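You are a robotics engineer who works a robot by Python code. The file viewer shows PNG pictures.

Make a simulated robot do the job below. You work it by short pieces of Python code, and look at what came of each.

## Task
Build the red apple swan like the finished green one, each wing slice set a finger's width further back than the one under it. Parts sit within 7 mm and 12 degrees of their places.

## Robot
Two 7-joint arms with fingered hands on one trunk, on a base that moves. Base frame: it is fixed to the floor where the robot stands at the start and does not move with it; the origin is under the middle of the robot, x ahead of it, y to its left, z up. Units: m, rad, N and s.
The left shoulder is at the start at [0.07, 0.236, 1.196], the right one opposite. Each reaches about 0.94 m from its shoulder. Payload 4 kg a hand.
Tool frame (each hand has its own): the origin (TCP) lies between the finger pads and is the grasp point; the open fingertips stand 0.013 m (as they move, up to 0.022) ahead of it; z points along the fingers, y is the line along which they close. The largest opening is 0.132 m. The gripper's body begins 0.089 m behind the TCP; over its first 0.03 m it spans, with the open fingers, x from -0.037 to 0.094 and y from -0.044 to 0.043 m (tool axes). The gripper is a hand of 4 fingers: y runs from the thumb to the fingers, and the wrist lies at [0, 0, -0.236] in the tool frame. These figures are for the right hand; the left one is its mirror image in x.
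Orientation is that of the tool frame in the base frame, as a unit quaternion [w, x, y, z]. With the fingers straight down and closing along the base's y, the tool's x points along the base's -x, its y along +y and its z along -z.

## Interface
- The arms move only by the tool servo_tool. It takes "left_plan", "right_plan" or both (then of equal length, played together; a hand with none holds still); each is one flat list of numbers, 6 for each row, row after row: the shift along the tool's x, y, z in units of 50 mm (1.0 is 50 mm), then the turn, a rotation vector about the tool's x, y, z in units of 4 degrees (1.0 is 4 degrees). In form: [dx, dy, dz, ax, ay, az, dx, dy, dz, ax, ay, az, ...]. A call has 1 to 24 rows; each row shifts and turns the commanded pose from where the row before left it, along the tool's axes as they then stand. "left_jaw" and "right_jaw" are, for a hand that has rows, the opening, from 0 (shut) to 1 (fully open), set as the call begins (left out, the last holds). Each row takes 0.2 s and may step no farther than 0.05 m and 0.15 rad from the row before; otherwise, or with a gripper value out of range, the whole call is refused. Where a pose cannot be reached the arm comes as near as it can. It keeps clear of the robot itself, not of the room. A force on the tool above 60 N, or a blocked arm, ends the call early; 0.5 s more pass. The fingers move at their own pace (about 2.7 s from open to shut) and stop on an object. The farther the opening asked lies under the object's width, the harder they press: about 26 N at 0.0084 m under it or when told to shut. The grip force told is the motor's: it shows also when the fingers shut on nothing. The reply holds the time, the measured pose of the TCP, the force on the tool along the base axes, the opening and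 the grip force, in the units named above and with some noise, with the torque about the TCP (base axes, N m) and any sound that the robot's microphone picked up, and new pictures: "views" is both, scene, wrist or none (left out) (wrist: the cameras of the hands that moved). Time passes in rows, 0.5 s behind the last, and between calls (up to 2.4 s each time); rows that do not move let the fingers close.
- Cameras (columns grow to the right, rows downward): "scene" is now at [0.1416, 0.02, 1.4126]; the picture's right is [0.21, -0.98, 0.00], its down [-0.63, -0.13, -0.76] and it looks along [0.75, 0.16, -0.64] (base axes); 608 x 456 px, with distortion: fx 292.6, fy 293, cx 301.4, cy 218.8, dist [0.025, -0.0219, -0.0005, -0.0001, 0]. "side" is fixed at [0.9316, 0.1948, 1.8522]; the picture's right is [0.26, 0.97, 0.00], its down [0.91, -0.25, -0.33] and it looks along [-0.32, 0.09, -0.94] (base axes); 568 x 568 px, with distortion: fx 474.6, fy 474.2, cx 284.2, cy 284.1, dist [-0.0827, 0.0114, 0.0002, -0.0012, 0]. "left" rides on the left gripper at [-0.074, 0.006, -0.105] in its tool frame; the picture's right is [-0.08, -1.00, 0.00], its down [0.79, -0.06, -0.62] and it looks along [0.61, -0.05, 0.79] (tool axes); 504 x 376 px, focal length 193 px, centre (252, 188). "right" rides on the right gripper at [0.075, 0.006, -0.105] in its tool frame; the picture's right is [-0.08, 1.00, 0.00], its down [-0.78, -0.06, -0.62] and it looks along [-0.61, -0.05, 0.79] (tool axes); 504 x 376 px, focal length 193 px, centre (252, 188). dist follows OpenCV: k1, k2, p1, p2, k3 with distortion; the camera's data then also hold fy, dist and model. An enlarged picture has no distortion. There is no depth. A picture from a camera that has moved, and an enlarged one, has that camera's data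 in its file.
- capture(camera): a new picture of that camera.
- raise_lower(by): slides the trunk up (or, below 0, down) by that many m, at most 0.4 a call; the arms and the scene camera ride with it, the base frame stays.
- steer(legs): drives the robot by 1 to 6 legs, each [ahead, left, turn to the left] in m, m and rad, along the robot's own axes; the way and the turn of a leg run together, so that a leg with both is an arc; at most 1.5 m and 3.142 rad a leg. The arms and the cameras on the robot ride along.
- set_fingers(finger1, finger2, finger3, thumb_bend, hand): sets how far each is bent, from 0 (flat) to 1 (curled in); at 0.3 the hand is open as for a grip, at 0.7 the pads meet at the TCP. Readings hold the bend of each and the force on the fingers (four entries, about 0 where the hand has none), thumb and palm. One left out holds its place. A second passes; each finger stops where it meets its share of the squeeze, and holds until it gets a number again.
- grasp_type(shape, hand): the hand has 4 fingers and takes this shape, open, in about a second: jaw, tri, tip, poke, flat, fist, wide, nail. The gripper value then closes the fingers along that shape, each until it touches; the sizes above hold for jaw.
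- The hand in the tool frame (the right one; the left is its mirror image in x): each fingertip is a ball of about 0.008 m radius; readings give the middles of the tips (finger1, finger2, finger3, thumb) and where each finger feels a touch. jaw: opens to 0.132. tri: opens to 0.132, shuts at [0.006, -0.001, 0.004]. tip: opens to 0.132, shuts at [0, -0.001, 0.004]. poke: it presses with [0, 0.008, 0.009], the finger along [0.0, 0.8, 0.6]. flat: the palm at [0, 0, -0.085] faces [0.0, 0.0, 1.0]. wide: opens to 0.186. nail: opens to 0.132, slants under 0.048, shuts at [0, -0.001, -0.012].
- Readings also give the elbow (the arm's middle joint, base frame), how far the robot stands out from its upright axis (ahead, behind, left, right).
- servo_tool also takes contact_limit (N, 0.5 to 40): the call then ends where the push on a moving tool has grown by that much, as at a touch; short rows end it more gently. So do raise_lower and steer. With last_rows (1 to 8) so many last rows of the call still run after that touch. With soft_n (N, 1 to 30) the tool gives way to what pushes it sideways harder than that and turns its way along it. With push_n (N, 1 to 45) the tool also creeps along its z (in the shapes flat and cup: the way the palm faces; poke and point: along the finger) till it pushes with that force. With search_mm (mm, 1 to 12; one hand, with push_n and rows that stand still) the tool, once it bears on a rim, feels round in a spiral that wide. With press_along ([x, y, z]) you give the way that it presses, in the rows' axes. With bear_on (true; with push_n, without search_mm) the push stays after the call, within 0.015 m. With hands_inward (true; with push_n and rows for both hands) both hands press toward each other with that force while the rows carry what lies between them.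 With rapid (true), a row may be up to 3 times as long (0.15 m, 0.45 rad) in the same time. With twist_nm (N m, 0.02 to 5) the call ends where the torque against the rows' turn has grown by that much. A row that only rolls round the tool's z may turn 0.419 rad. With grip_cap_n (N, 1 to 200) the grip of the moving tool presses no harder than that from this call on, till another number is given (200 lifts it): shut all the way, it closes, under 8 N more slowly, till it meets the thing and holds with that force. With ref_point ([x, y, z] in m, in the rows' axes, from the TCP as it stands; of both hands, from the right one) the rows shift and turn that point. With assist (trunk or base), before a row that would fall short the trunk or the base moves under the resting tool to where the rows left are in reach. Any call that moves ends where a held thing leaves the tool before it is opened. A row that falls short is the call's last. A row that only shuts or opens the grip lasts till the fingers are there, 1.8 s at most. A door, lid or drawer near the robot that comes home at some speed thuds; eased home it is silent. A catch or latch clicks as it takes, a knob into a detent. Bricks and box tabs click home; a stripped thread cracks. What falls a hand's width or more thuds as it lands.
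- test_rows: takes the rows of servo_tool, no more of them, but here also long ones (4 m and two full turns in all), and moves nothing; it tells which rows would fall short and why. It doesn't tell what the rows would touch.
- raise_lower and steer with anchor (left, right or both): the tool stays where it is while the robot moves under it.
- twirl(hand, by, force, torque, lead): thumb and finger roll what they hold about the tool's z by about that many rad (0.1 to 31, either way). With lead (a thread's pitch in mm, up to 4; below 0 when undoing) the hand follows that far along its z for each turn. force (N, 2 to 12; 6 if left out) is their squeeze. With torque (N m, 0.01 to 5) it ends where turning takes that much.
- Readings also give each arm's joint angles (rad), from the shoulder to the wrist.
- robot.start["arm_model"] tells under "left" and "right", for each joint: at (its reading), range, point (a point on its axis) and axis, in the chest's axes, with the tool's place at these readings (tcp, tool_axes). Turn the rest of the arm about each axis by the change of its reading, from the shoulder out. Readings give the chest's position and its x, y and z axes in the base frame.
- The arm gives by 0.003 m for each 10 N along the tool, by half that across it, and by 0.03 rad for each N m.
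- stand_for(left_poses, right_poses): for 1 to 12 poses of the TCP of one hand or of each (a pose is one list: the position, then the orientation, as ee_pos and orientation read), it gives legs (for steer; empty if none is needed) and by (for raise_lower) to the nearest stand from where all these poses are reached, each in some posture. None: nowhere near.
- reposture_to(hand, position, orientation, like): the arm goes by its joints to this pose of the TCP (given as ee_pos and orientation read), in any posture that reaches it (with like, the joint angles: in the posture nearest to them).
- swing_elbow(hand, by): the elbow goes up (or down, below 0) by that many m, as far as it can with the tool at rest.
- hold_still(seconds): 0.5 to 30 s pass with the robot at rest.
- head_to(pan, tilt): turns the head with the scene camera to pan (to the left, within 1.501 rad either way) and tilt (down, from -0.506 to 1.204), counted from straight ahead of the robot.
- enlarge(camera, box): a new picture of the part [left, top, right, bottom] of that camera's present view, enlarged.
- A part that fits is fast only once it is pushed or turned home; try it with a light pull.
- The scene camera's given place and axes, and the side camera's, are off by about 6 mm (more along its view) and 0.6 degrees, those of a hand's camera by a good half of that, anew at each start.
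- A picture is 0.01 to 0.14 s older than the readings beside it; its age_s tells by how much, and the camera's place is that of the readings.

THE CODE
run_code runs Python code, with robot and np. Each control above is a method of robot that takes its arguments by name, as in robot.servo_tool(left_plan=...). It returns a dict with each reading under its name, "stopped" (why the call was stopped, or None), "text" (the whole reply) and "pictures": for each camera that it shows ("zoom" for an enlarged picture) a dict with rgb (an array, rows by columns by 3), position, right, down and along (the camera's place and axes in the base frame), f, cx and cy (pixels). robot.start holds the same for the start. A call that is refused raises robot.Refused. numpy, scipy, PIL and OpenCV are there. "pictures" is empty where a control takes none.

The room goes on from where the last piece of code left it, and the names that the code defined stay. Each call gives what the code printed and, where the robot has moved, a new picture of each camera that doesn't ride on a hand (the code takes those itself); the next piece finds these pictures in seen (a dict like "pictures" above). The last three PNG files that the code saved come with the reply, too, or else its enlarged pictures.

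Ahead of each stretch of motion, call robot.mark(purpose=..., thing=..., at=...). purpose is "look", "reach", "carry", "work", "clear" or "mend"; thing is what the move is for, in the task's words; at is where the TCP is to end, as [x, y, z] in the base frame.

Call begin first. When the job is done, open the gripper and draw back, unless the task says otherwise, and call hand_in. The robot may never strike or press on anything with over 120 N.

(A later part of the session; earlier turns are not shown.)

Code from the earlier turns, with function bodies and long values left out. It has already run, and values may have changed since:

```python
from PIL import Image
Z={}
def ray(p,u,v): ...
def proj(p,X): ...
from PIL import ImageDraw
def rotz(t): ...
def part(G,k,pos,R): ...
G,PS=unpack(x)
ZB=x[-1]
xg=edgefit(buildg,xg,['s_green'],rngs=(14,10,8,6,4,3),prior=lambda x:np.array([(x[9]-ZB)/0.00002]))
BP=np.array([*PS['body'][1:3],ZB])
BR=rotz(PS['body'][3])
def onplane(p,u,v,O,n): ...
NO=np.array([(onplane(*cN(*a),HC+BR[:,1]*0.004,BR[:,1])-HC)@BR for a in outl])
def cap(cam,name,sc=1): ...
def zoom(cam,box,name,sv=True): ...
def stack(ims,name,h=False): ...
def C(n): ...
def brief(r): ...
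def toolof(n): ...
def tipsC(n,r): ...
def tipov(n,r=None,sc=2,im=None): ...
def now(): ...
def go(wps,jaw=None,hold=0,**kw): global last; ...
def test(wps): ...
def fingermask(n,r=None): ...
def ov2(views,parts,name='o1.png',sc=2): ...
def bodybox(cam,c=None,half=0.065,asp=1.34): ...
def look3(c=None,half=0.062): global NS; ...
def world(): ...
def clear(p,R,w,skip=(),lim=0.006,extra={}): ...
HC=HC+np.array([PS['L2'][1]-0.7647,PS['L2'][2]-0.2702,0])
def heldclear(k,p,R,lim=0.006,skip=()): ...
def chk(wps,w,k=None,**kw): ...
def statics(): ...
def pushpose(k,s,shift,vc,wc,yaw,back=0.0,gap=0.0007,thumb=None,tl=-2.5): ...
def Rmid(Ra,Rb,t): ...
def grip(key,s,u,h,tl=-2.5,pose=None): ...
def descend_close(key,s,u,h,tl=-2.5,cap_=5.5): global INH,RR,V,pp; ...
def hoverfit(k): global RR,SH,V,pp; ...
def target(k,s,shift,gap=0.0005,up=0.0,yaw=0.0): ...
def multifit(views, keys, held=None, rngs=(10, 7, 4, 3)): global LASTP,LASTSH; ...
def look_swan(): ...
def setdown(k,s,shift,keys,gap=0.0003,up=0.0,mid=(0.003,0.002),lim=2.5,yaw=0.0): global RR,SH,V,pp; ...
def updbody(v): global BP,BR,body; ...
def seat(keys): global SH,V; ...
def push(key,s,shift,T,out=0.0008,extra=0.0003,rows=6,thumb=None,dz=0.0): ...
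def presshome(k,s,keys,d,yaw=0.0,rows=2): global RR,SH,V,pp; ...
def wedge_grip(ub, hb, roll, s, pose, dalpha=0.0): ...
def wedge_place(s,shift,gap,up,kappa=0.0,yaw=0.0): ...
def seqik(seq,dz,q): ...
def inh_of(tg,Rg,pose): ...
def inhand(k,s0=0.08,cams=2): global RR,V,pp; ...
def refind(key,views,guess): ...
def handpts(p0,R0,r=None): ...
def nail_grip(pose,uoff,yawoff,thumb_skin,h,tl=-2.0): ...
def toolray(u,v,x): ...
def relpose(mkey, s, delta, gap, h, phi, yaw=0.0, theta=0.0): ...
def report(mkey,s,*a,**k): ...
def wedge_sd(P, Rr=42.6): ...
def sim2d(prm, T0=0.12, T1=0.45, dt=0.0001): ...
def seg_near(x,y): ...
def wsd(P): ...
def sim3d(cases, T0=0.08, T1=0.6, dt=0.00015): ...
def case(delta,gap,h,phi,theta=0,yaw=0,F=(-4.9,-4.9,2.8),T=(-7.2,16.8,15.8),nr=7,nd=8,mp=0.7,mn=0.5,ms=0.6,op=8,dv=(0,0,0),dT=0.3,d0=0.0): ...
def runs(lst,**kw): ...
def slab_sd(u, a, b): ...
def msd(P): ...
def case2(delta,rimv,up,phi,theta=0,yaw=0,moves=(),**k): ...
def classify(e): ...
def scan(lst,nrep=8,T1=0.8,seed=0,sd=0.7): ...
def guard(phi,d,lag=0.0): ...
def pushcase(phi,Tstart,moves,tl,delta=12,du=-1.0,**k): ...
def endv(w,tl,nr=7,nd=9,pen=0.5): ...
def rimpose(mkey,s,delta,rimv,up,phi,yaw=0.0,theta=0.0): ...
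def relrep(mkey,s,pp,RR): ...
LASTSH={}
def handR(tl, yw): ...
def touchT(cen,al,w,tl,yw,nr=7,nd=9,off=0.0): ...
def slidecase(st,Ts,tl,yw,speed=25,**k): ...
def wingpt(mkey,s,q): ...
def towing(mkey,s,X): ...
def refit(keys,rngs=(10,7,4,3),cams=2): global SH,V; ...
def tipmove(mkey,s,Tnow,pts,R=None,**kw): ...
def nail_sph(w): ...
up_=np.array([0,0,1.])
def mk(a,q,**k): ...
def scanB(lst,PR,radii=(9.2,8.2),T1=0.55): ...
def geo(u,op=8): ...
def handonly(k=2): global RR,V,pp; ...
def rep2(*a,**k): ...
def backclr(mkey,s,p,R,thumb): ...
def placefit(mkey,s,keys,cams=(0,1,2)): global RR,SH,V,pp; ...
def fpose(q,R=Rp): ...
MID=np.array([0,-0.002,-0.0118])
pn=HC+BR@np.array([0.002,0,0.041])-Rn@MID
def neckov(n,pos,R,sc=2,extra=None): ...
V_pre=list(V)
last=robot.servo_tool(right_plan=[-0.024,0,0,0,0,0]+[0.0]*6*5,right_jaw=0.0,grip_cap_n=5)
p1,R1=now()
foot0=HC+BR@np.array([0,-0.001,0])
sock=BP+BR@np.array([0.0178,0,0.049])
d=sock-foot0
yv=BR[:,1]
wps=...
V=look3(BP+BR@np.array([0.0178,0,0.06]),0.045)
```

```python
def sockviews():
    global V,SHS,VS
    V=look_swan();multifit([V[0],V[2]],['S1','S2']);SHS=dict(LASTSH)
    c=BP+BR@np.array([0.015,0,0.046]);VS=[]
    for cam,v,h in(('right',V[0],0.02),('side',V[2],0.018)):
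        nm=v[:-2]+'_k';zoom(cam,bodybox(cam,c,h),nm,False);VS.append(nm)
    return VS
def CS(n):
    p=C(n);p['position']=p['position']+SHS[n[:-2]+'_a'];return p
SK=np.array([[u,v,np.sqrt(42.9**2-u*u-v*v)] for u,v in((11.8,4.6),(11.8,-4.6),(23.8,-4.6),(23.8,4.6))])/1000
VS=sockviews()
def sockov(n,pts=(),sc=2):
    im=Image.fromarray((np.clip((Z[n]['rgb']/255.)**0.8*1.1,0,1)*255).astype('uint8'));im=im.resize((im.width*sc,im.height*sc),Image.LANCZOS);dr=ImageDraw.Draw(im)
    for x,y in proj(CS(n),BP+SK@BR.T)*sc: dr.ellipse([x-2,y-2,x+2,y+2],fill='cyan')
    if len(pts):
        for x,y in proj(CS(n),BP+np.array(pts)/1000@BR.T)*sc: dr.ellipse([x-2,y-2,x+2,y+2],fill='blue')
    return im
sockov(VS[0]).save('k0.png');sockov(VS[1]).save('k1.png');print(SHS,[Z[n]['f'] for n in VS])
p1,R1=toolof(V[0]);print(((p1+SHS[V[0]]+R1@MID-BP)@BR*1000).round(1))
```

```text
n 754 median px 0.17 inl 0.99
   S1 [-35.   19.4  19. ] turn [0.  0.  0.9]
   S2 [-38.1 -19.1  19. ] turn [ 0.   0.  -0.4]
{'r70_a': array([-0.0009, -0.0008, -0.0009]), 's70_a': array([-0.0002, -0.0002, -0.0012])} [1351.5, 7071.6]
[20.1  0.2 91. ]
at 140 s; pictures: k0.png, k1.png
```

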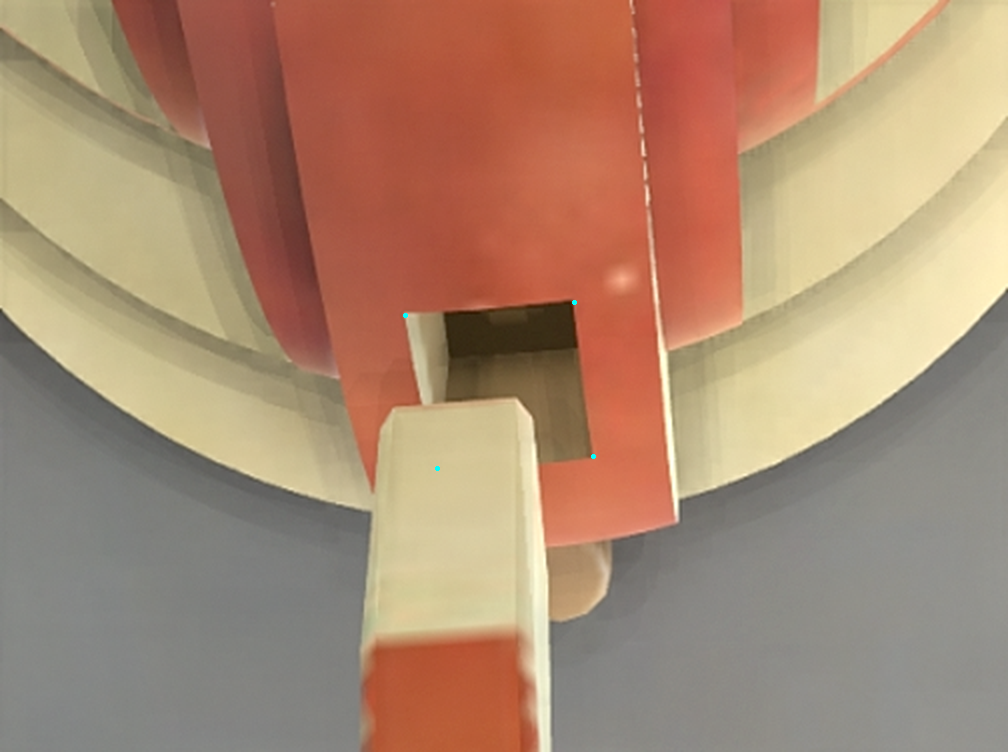

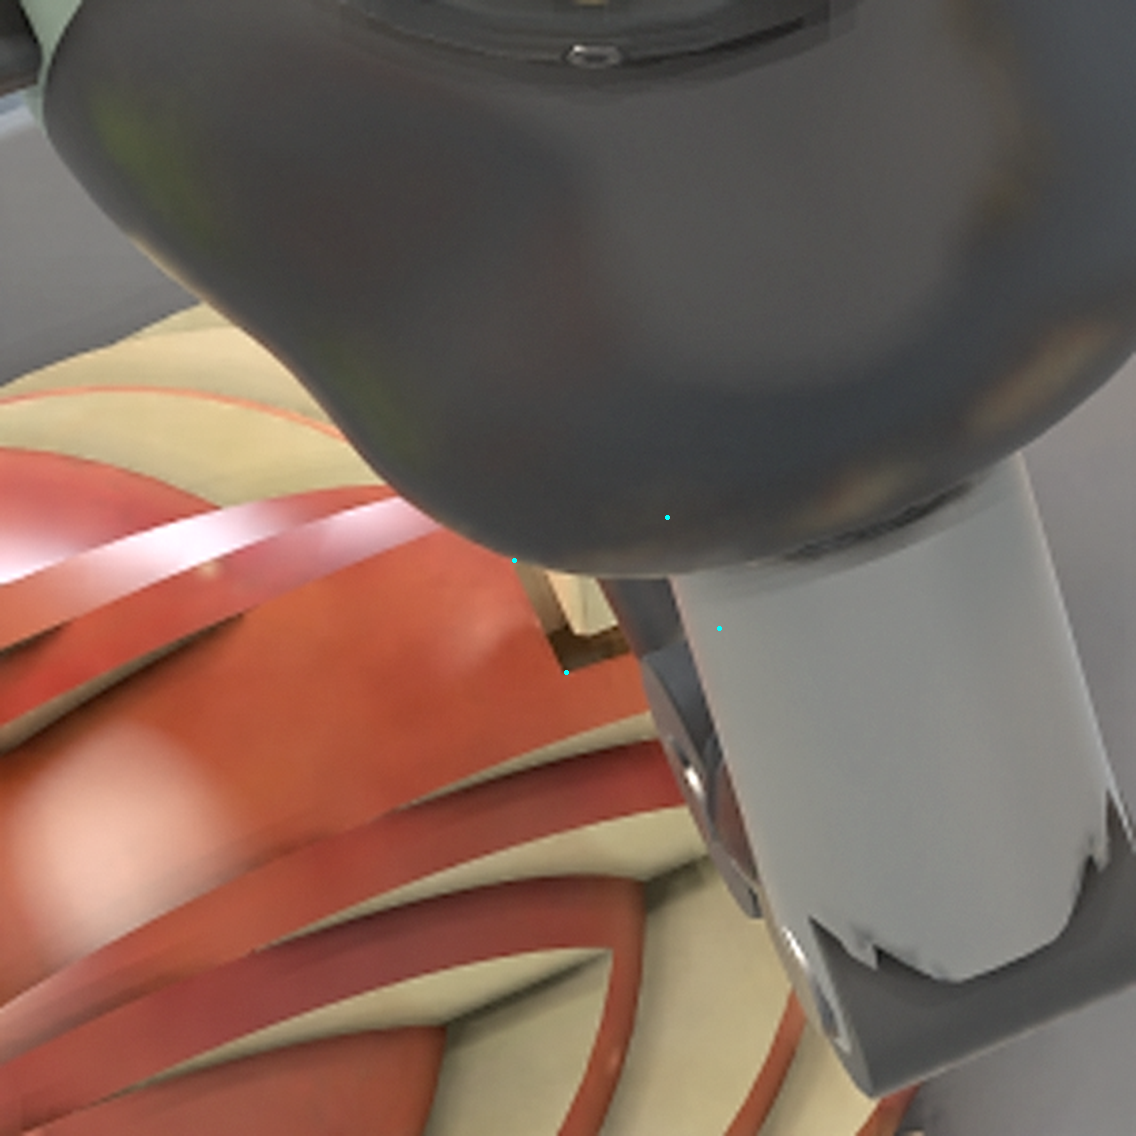

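```python
def bp_w(n,x,y,w): return (onplane(CS(n),x/2,y/2,BP+[0,0,w/1000],up_)-BP)@BR*1000
for w in(48,49,50,51,52):
    print(w,'hand L',bp_w(VS[0],393,407,w).round(2),'R',bp_w(VS[0],517,398,w).round(2),'side corner',bp_w(VS[1],579,635,w).round(2))
for w in(70,71,72,73): print(w,bp_w(VS[0],373,645,w).round(2),bp_w(VS[0],518,632,w).round(2))
# the same red border while the neck stood in its holder
def bp_h(n,x,y,u): return (onplane(C(n),x/2,y/2,HC+BR[:,0]*u/1000,BR[:,0])-HC)@BR*1000
print(bp_h(V_pre[0],481,262,-5),bp_h(V_pre[0],523,259,-5))
pc=CS(VS[0])['position'];print((pc-BP)@BR*1000)
```

```text
48 hand L [13.74 -5.14 48.  ] R [13.79  1.42 48.  ] side corner [13.02 -4.34 48.  ]
49 hand L [13.26 -5.02 49.  ] R [13.32  1.49 49.  ] side corner [12.91 -4.62 49.  ]
50 hand L [12.79 -4.9  50.  ] R [12.84  1.56 50.  ] side corner [12.81 -4.89 50.  ]
51 hand L [12.32 -4.78 51.  ] R [12.37  1.63 51.  ] side corner [12.71 -5.17 51.  ]
52 hand L [11.84 -4.66 52.  ] R [11.89  1.71 52.  ] side corner [12.6  -5.45 52.  ]
70 [15.17 -4.98 70.  ] [15.06  1.83 70.  ]
71 [14.59 -4.83 71.  ] [14.47  1.91 71.  ]
72 [14.   -4.69 72.  ] [13.89  2.   72.  ]
73 [13.42 -4.54 73.  ] [13.31  2.08 73.  ]
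[-5.     -4.1761 23.5691] [-5.      2.3505 23.5998]
[-48.5356  10.8436 179.4412]
at 140 s; pictures: none, as the robot has not moved
```

```python
p1,R1=now();go([(p1+BR@np.array([0.0002,0.0016,-0.0072]),R1,3)],contact_limit=1.5)
VS=sockviews();sockov(VS[0]).save('k0.png');sockov(VS[1]).save('k1.png')
p1,R1=toolof(V[0]);print(((p1+SHS[V[0]]+R1@MID-BP)@BR*1000).round(1))
```

```text
t 141.2 stop None p [0.6392 0.2597 0.9078] yaw 188.9 z [ 0.0028  0.0002 -1.    ] F [-0.2, 0.0, -0.4] w 0.0038 gf 5.1
  tips [0.0001, 0.0071, -0.011] [0.0003, -0.0152, -0.0129] ff [0.0, 3.7, 0.0, 0.1, 3.7, 0.1] q [1.97, 0.503, -1.991, 2.014, -1.223, 0.218, 0.066]
   ["right joints allow a turn about the tool's z of: [2.967, -3.142]"] ['right_touch: [-, [0.0001, 0.0012, -0.0111], -, [0.0002, -0.0066, -0.0137]]']
  err mm [-1.3 -0.7 -1.3] deg [-0.11  0.01  0.03]
  n 763 median px 0.19 inl 0.99
   S1 [-35.   19.5  19. ] turn [0. 0. 1.]
   S2 [-38.1 -19.1  19. ] turn [ 0.   0.  -0.3]
[20.2  2.4 83.4]
at 141 s; pictures: scene, side, k0.png, k1.png
```

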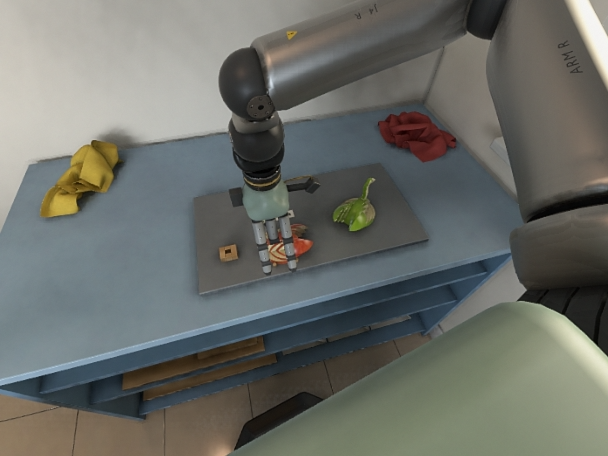

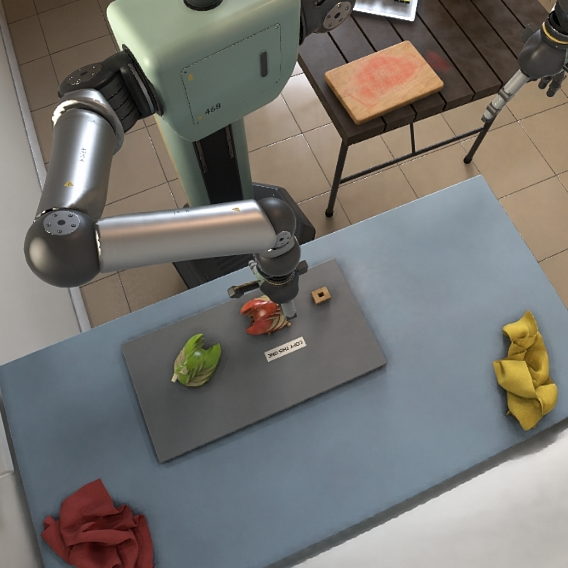

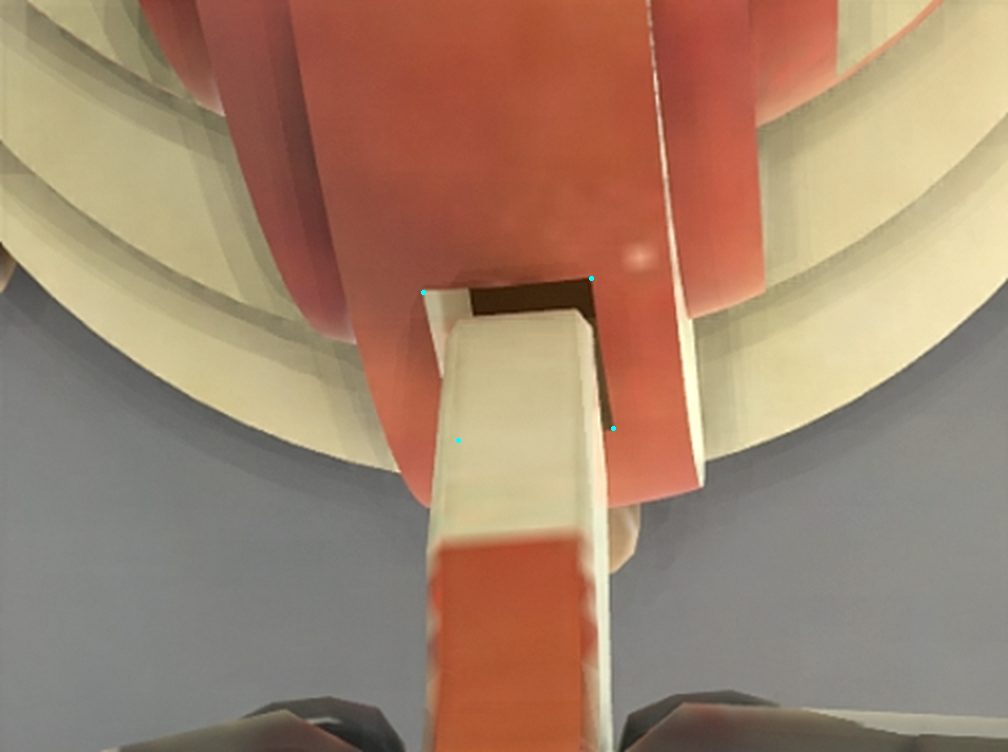

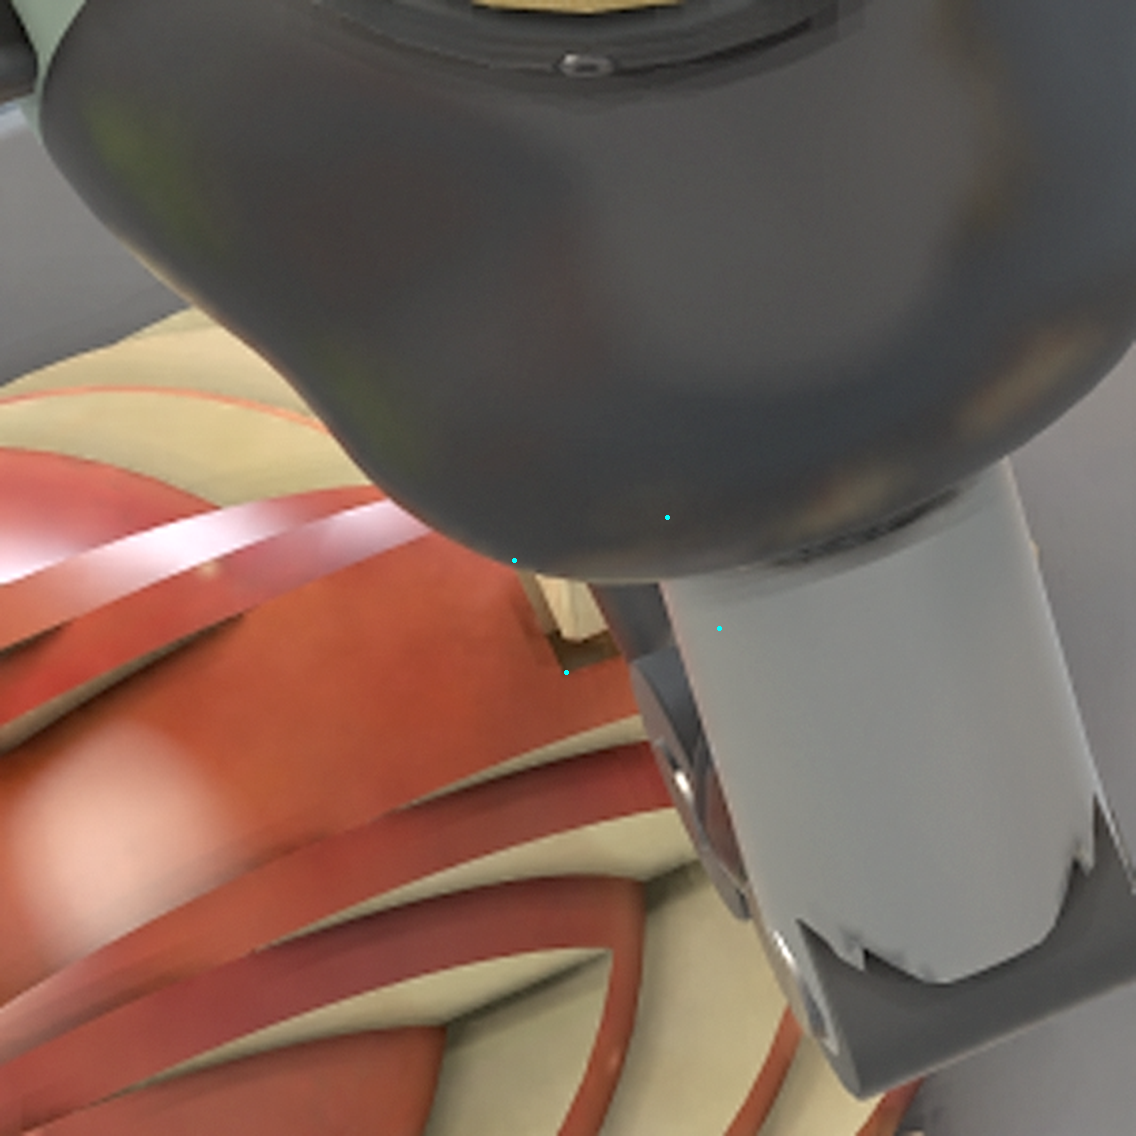

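```python
L_,R_=bp_w(VS[0],457,319,42.4),bp_w(VS[0],577,309,42.4);print(L_.round(2),R_.round(2),bp_w(VS[1],567,640,42.4).round(2))
dv=-(L_[1]+R_[1])/2-0.15;du=13.0-(L_[0]+R_[0])/2;print(du,dv)
p1,R1=now()
robot.mark(purpose='carry',thing='red neck',at=[float(x) for x in (p1-[0,0,0.0215]).round(3)])
o=BR@np.array([du,dv,0])/1000
go([(p1+o+[0,0,-0.0008],R1,1),(p1+o+[0,0,-0.0235],R1,6)],contact_limit=1.5)
VS=sockviews();sockov(VS[0]).save('k0.png');sockov(VS[1]).save('k1.png')
p1,R1=toolof(V[0]);print(((p1+SHS[V[0]]+R1@MID-BP)@BR*1000).round(1))
```

```text
[12.84 -2.8  42.4 ] [12.81  3.72 42.4 ] [12.67 -2.76 42.4 ]
0.17697899765573766 -0.6116308404318304
t 143.1 stop None p [0.6426 0.2595 0.8837] yaw 188.9 z [ 0.0028  0.0002 -1.    ] F [0.0, -0.3, 2.2] w 0.0038 gf 4.7
  tips [0.0001, 0.0071, -0.011] [0.0003, -0.0152, -0.0129] ff [0.0, 3.9, 0.0, 0.0, 3.9, 0.0] q [1.925, 0.497, -2.012, 1.998, -1.201, 0.169, 0.056]
   ["right joints allow a turn about the tool's z of: [2.967, -3.142]"] ['right_touch: [-, [-0.0004, 0.0007, -0.0106], -, [0.0006, -0.0068, -0.0128]]']
  err mm [ 0.4 -0.3 -0. ] deg [-0.02 -0.08  0.07]
  n 707 median px 0.18 inl 0.99
   S1 [-35.   19.5  19. ] turn [0. 0. 1.]
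   S2 [-38.1 -19.2  19. ] turn [ 0.   0.  -0.4]
[19.7  1.1 60.4]
at 143 s; pictures: scene, side, k0.png, k1.png
```

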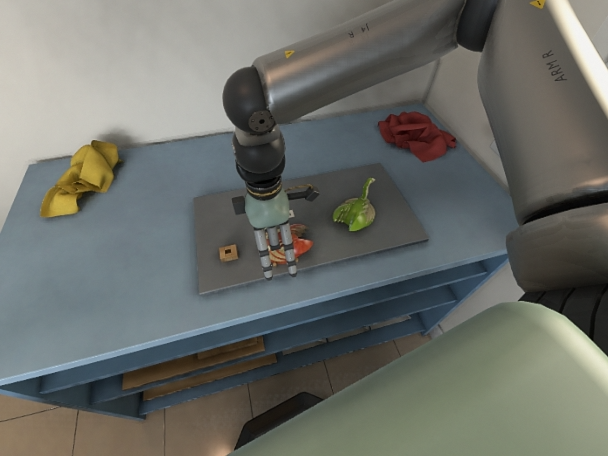

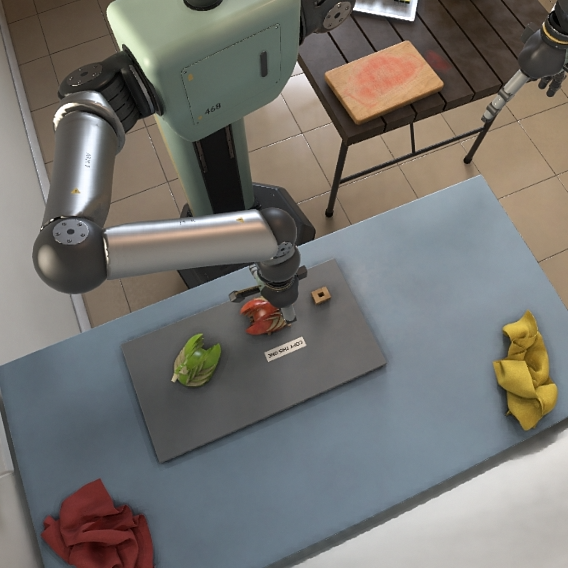

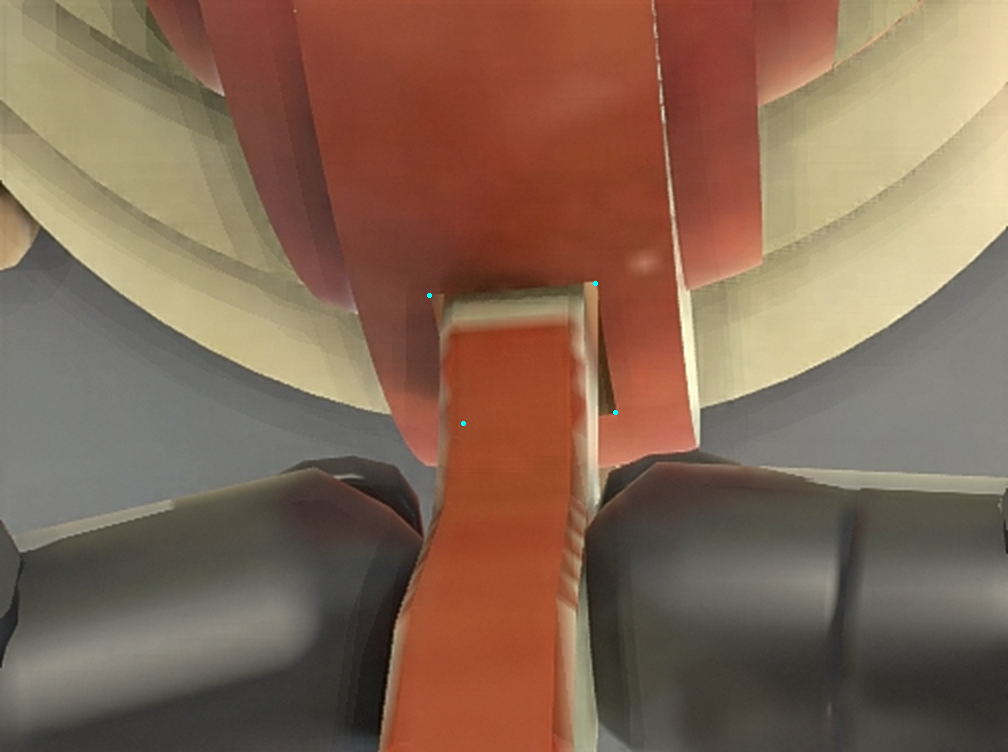

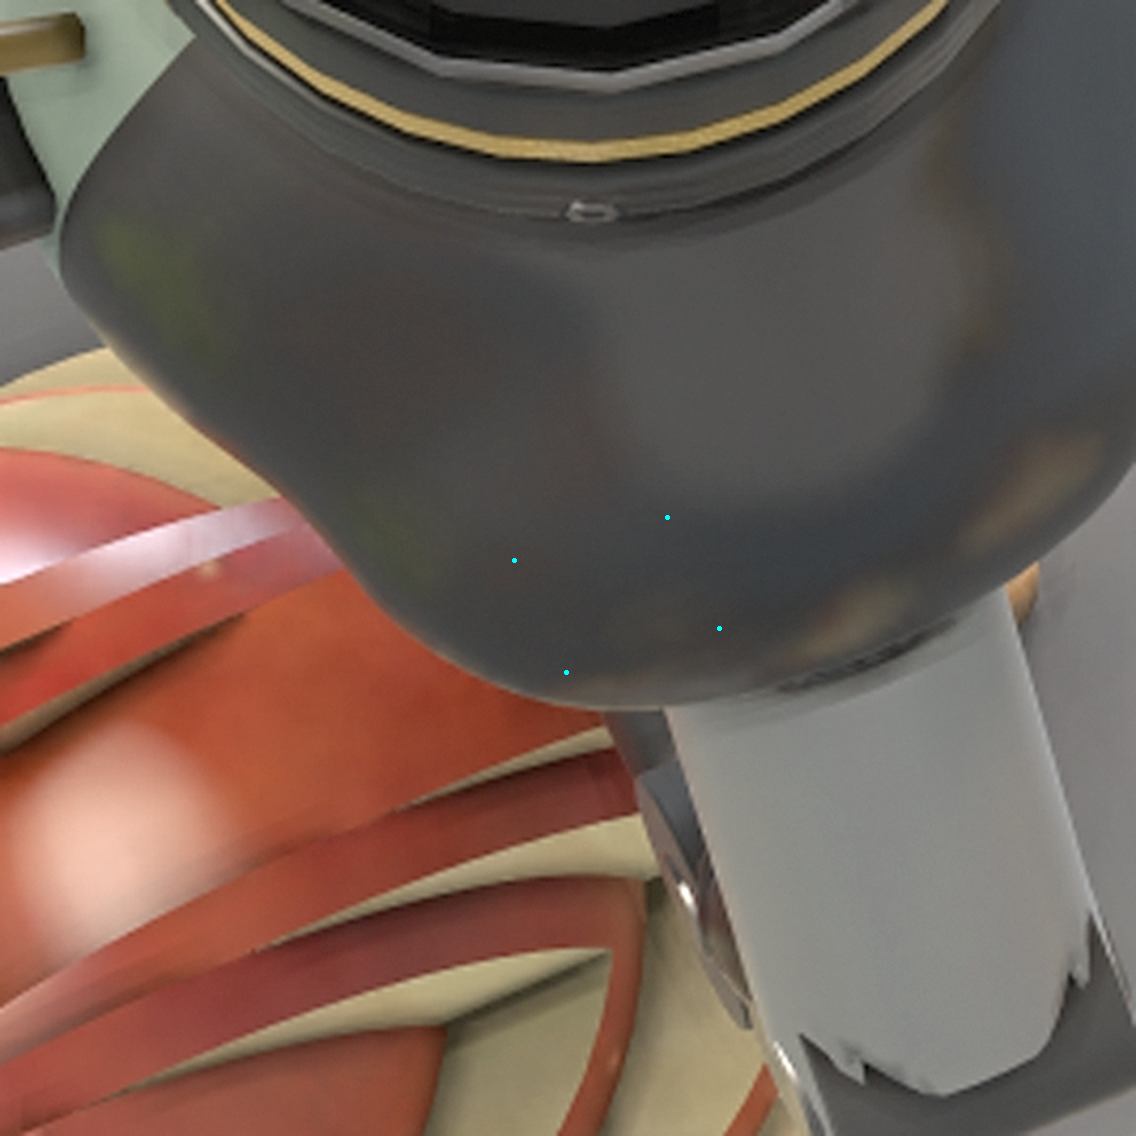

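```python
for xy in((455,331),(570,322)): print(((onplane(CS(VS[0]),xy[0]/2,xy[1]/2,BP+BR[:,0]*0.0127,BR[:,0])-BP)@BR*1000).round(1))
p1,R1=now()
pe=np.array([0.56,0.02,1.06])
wps=[(p1+[0,0,0.0005],R1,2),(p1+[0,0,0.07],R1,3),(np.array([0.61,0.19,1.02]),R1,3),(pe,R1,5)]
chk(wps,0.04,lim=0.03,skip=('neck',));test(wps)
robot.mark(purpose='clear',thing='red neck',at=[float(x) for x in pe])
go(wps,jaw=0.6)
```

```text
[12.7 -3.1 43.5]
[12.7  3.1 43.4]
  clearance {'body': ('tnail', 15.4, 0), 'L1': ('fnail', 20.7, 0), 'L2': ('tnail', 17.5, 0), 'M1': ('fnail', 26.0, 0), 'M2': ('tnail', 24.6, 0)}
right hand would fall short: row 13 (row 13: joint 1, 4, 5 at its end (1 is at the shoulder); short by 0.009 m and 0.0 rad; another posture of the arm reaches the last pose; with assist the robot looks for a place from which the rows are in reach)
right fingertips at the last pose, as now bent (base frame): [[0.471, -0.016, 1.062], [0.552, 0.02, 1.071], [0.474, 0.031, 1.057], [0.574, 0.023, 1.073]]
t 148.2 stop None p [0.5614 0.0285 1.0576] yaw 188.9 z [ 0.0026  0.003  -1.    ] F [-0.7, -0.5, 0.0] w 0.0803 gf 0.0
  tips [0.0001, 0.0487, 0.0054] [0.0007, -0.0494, 0.003] ff [0.1, 0.1, 0.0, 0.0, 0.0, 0.0] q [2.964, 1.114, -2.429, 2.494, -1.463, 0.661, -0.241]
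   ['right hand out of reach, approached as far as the arm can: row 13 (row 13: joint 1, 4, 5 at its end (1 is at the shoulder); short by 0.011 m and 0.0 rad)', "right joints allow a turn about the tool's z of: [3.142, -2.618]"] []
  err mm [ 2.2  8.  -1.7] deg [ 0.26 -0.09 -0.12]
at 148 s; pictures: scene, side
```

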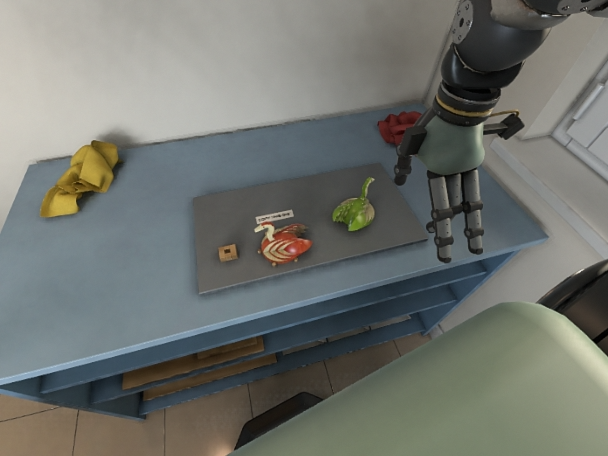

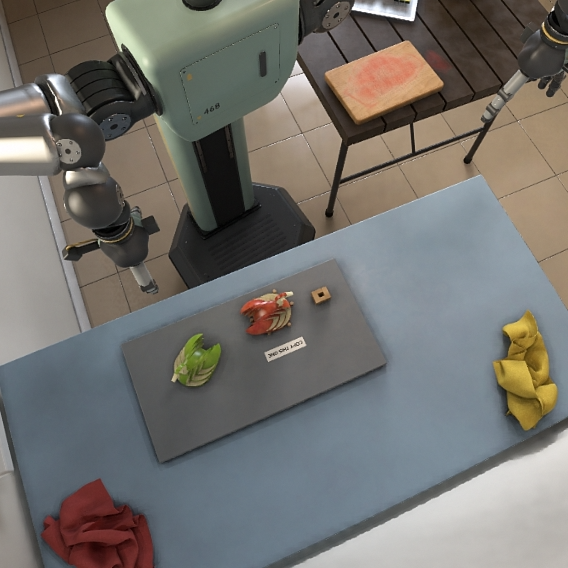

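```python
print(last['right_elbow'],last['right_contact_force'])
Gp=np.array([xg[0],xg[1],ZB]);Gr=rotz(xg[2])
c=BP+BR@np.array([-0.012,0,0.04]);cg=Gp+Gr@np.array([-0.012,0,0.04])
for cam,a in(('scene','c'),('side','s')):
    zoom(cam,bodybox(cam,c,0.075),a+'F_a',False);zoom(cam,bodybox(cam,cg,0.075),a+'G_a',False)
updbody('sF_a')
multifit(['cF_a','sF_a'],['L1','M1','S1','L2','M2','S2'])
for n in('cF_a','sF_a','cG_a','sG_a'):
    Image.fromarray(Z[n]['rgb']).resize((int(Z[n]['rgb'].shape[1]*1.5),int(Z[n]['rgb'].shape[0]*1.5)),Image.LANCZOS).save(n+'_x.png')
ims=[Image.open(n+'_x.png') for n in('cF_a','cG_a','sF_a','sG_a')]
stack(ims[:2],'final_scene.png',h=True);stack(ims[2:],'final_side.png',h=True)
```

```text
[0.4417, -0.244, 1.3603] [-0.7, -0.5, 0.0]
  n 79 median px 0.16 inl 0.96
  body moved [ 0.07  0.06 -0.02]
  n 908 median px 0.15 inl 0.99
   L1 [-12.1   9.    9.1] turn [-0.1 -0.  -0. ]
   M1 [-23.  14.  14.] turn [ 0.  0. -0.]
   S1 [-34.8  19.5  19. ] turn [0.  0.  0.8]
   L2 [-11.2  -9.    9.1] turn [ 0.  -0.1 -0.1]
   M2 [-24.5 -14.   14. ] turn [ 0.  0. -0.]
   S2 [-37.9 -19.1  19. ] turn [ 0.   0.  -0.4]
at 148 s; pictures: sG_a_x.png, final_scene.png, final_side.png
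```

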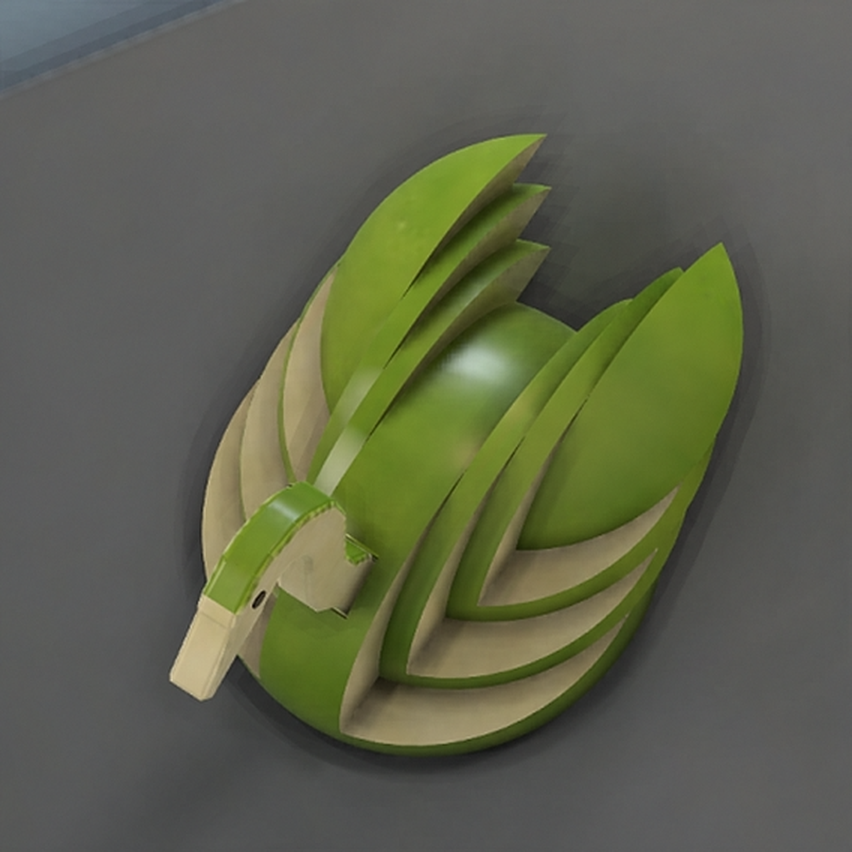

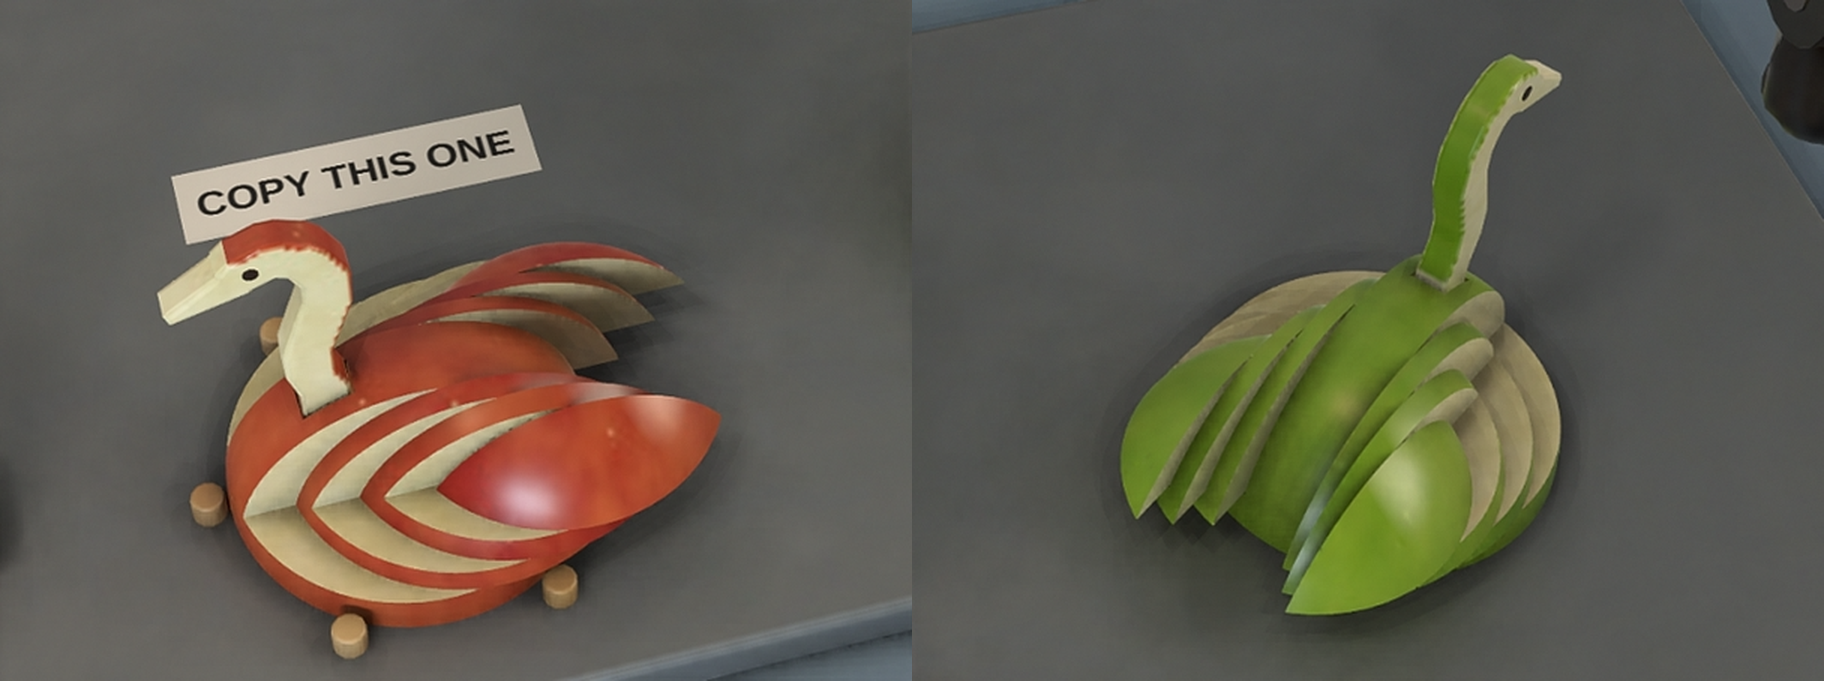

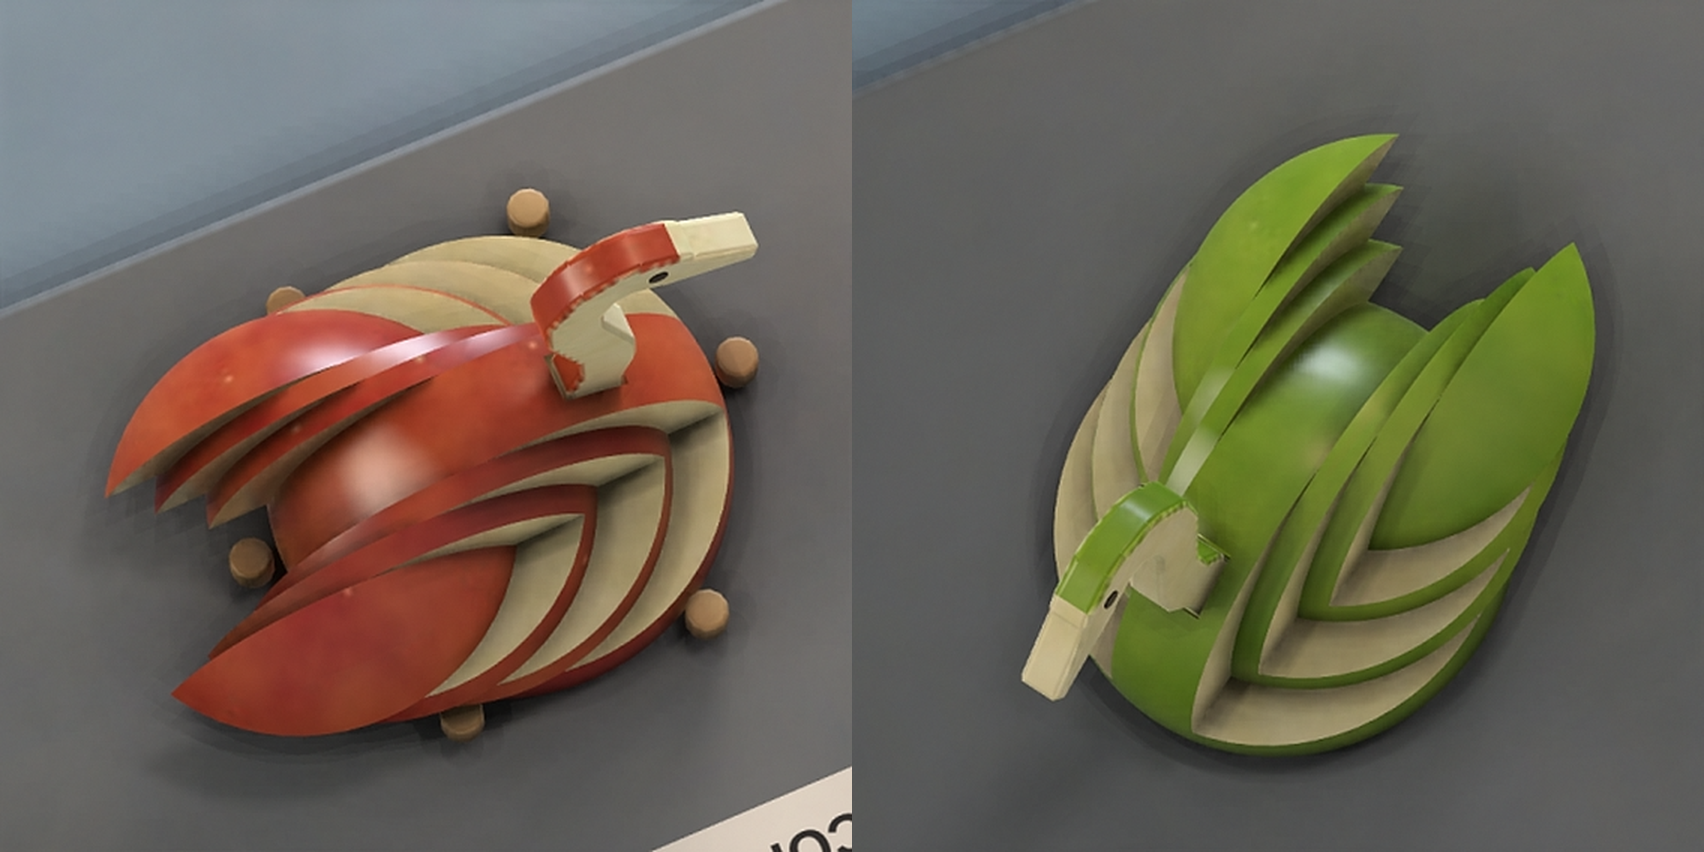

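```python
def eye(views,O,R):
    # views: (name, pixel, side): both eyes lie 4 mm off the neck's middle plane
    A=[];b=[]
    for n,(x,y),s in views:
        p=C(n);p['position']=p['position']+LASTSH.get(n,np.zeros(3));o,d=ray(p,x/1.5,y/1.5);d=d/np.linalg.norm(d);o=o-R[:,1]*0.004*s;P=np.eye(3)-np.outer(d,d);A.append(P);b.append(P@o)
    X=np.linalg.lstsq(np.vstack(A),np.concatenate(b),rcond=None)[0];return ((X-O)@R*1000).round(1)
print('red eye',eye([('cF_a',(250,274),1),('sF_a',(658,276),-1)],BP,BR))
print('green eye',eye([('cG_a',(615,93),-1),('sG_a',(259,600),1)],Gp,Gr))
W=world();gp=[part(G,*v) for k,v in W.items() if k.startswith('g')];LASTSH={};ov2(['sG_a'],gp,'gcheck.png')
cap('scene','fin',2);
```

```text
red eye [30.3 -0.5 90.2]
green eye [29.3  0.3 89.5]
at 148 s; pictures: gcheck.png, fin.png
```

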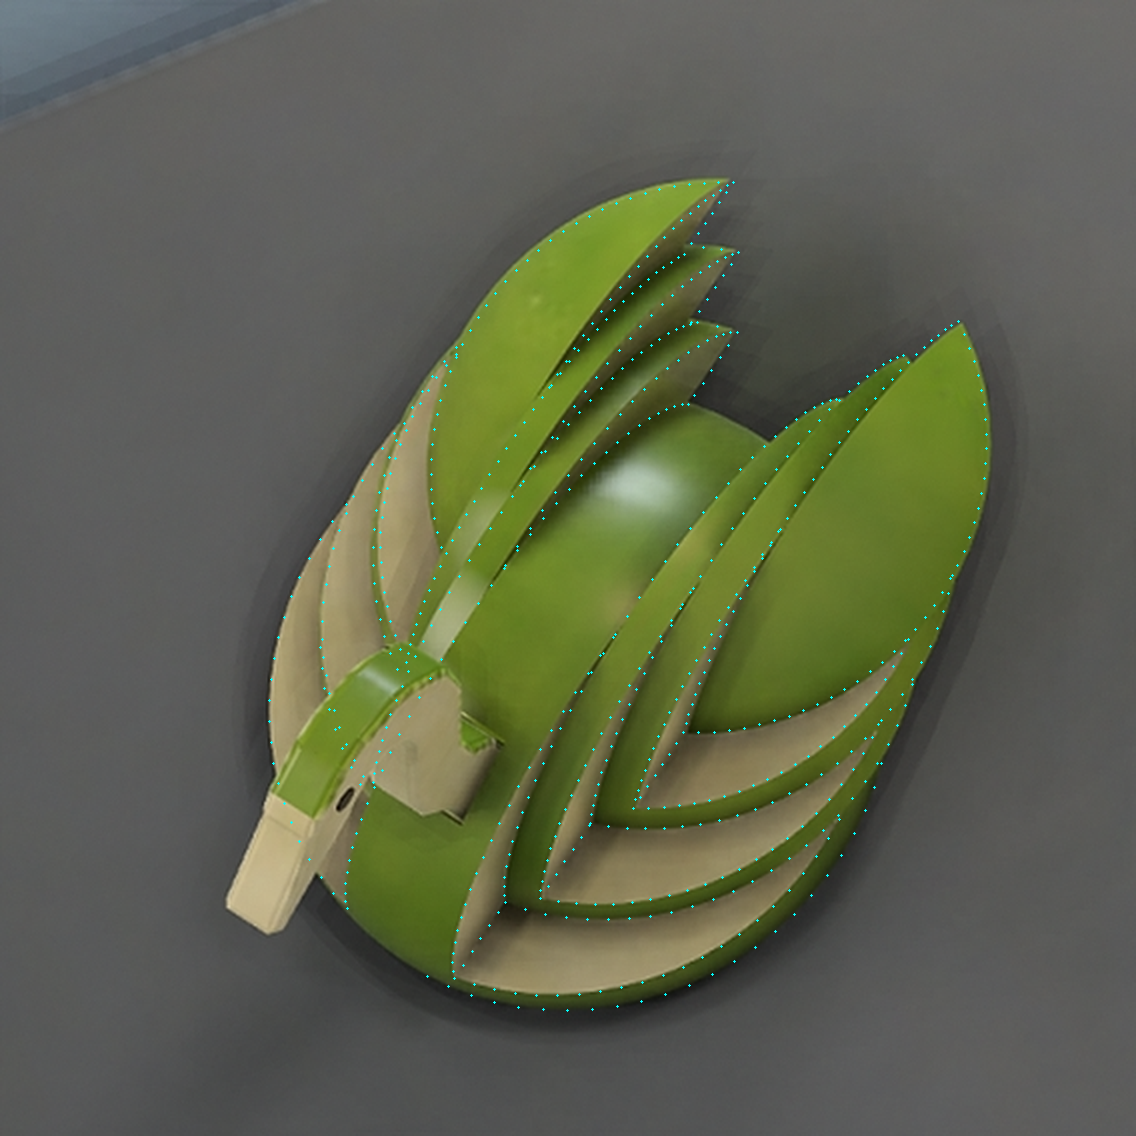

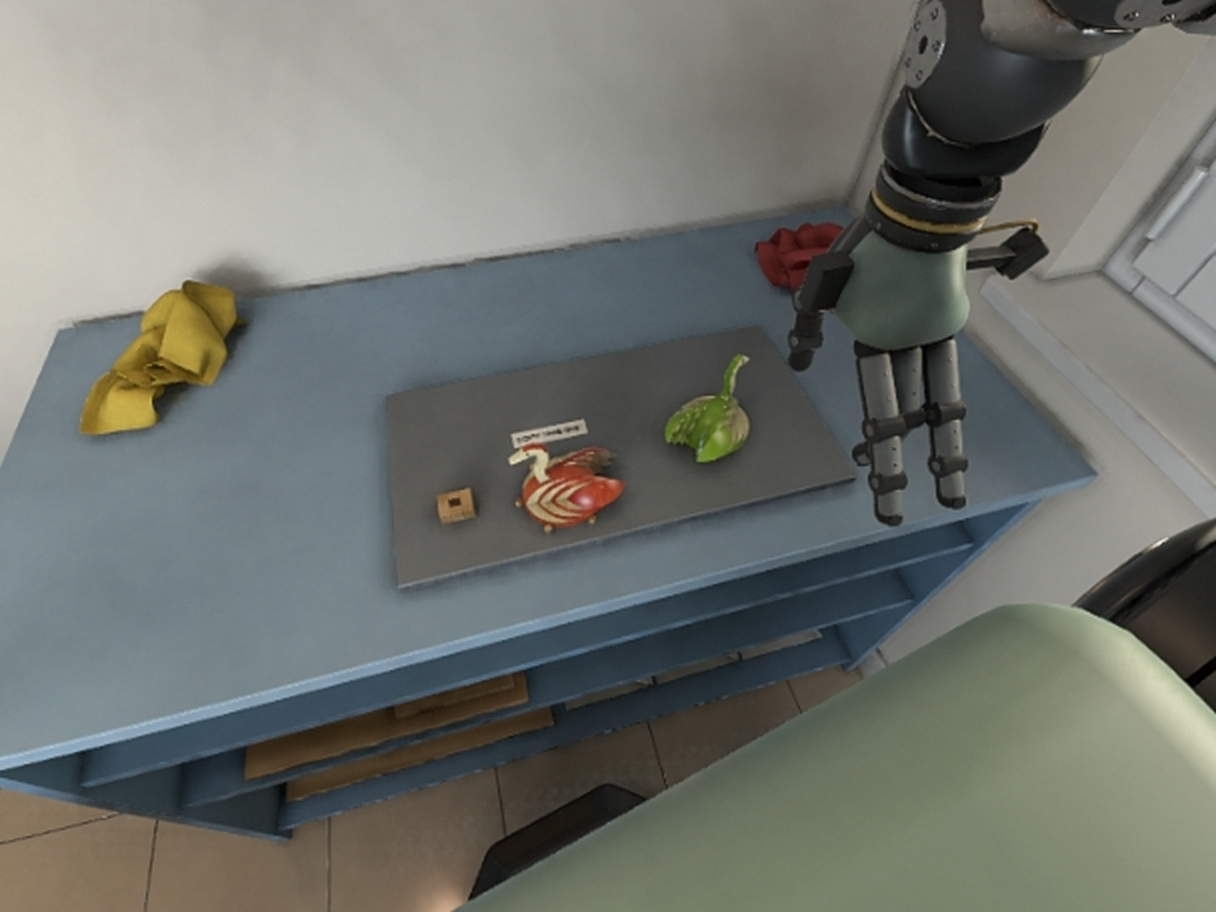

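Request:
hand_in()

```text
Handed in.
```

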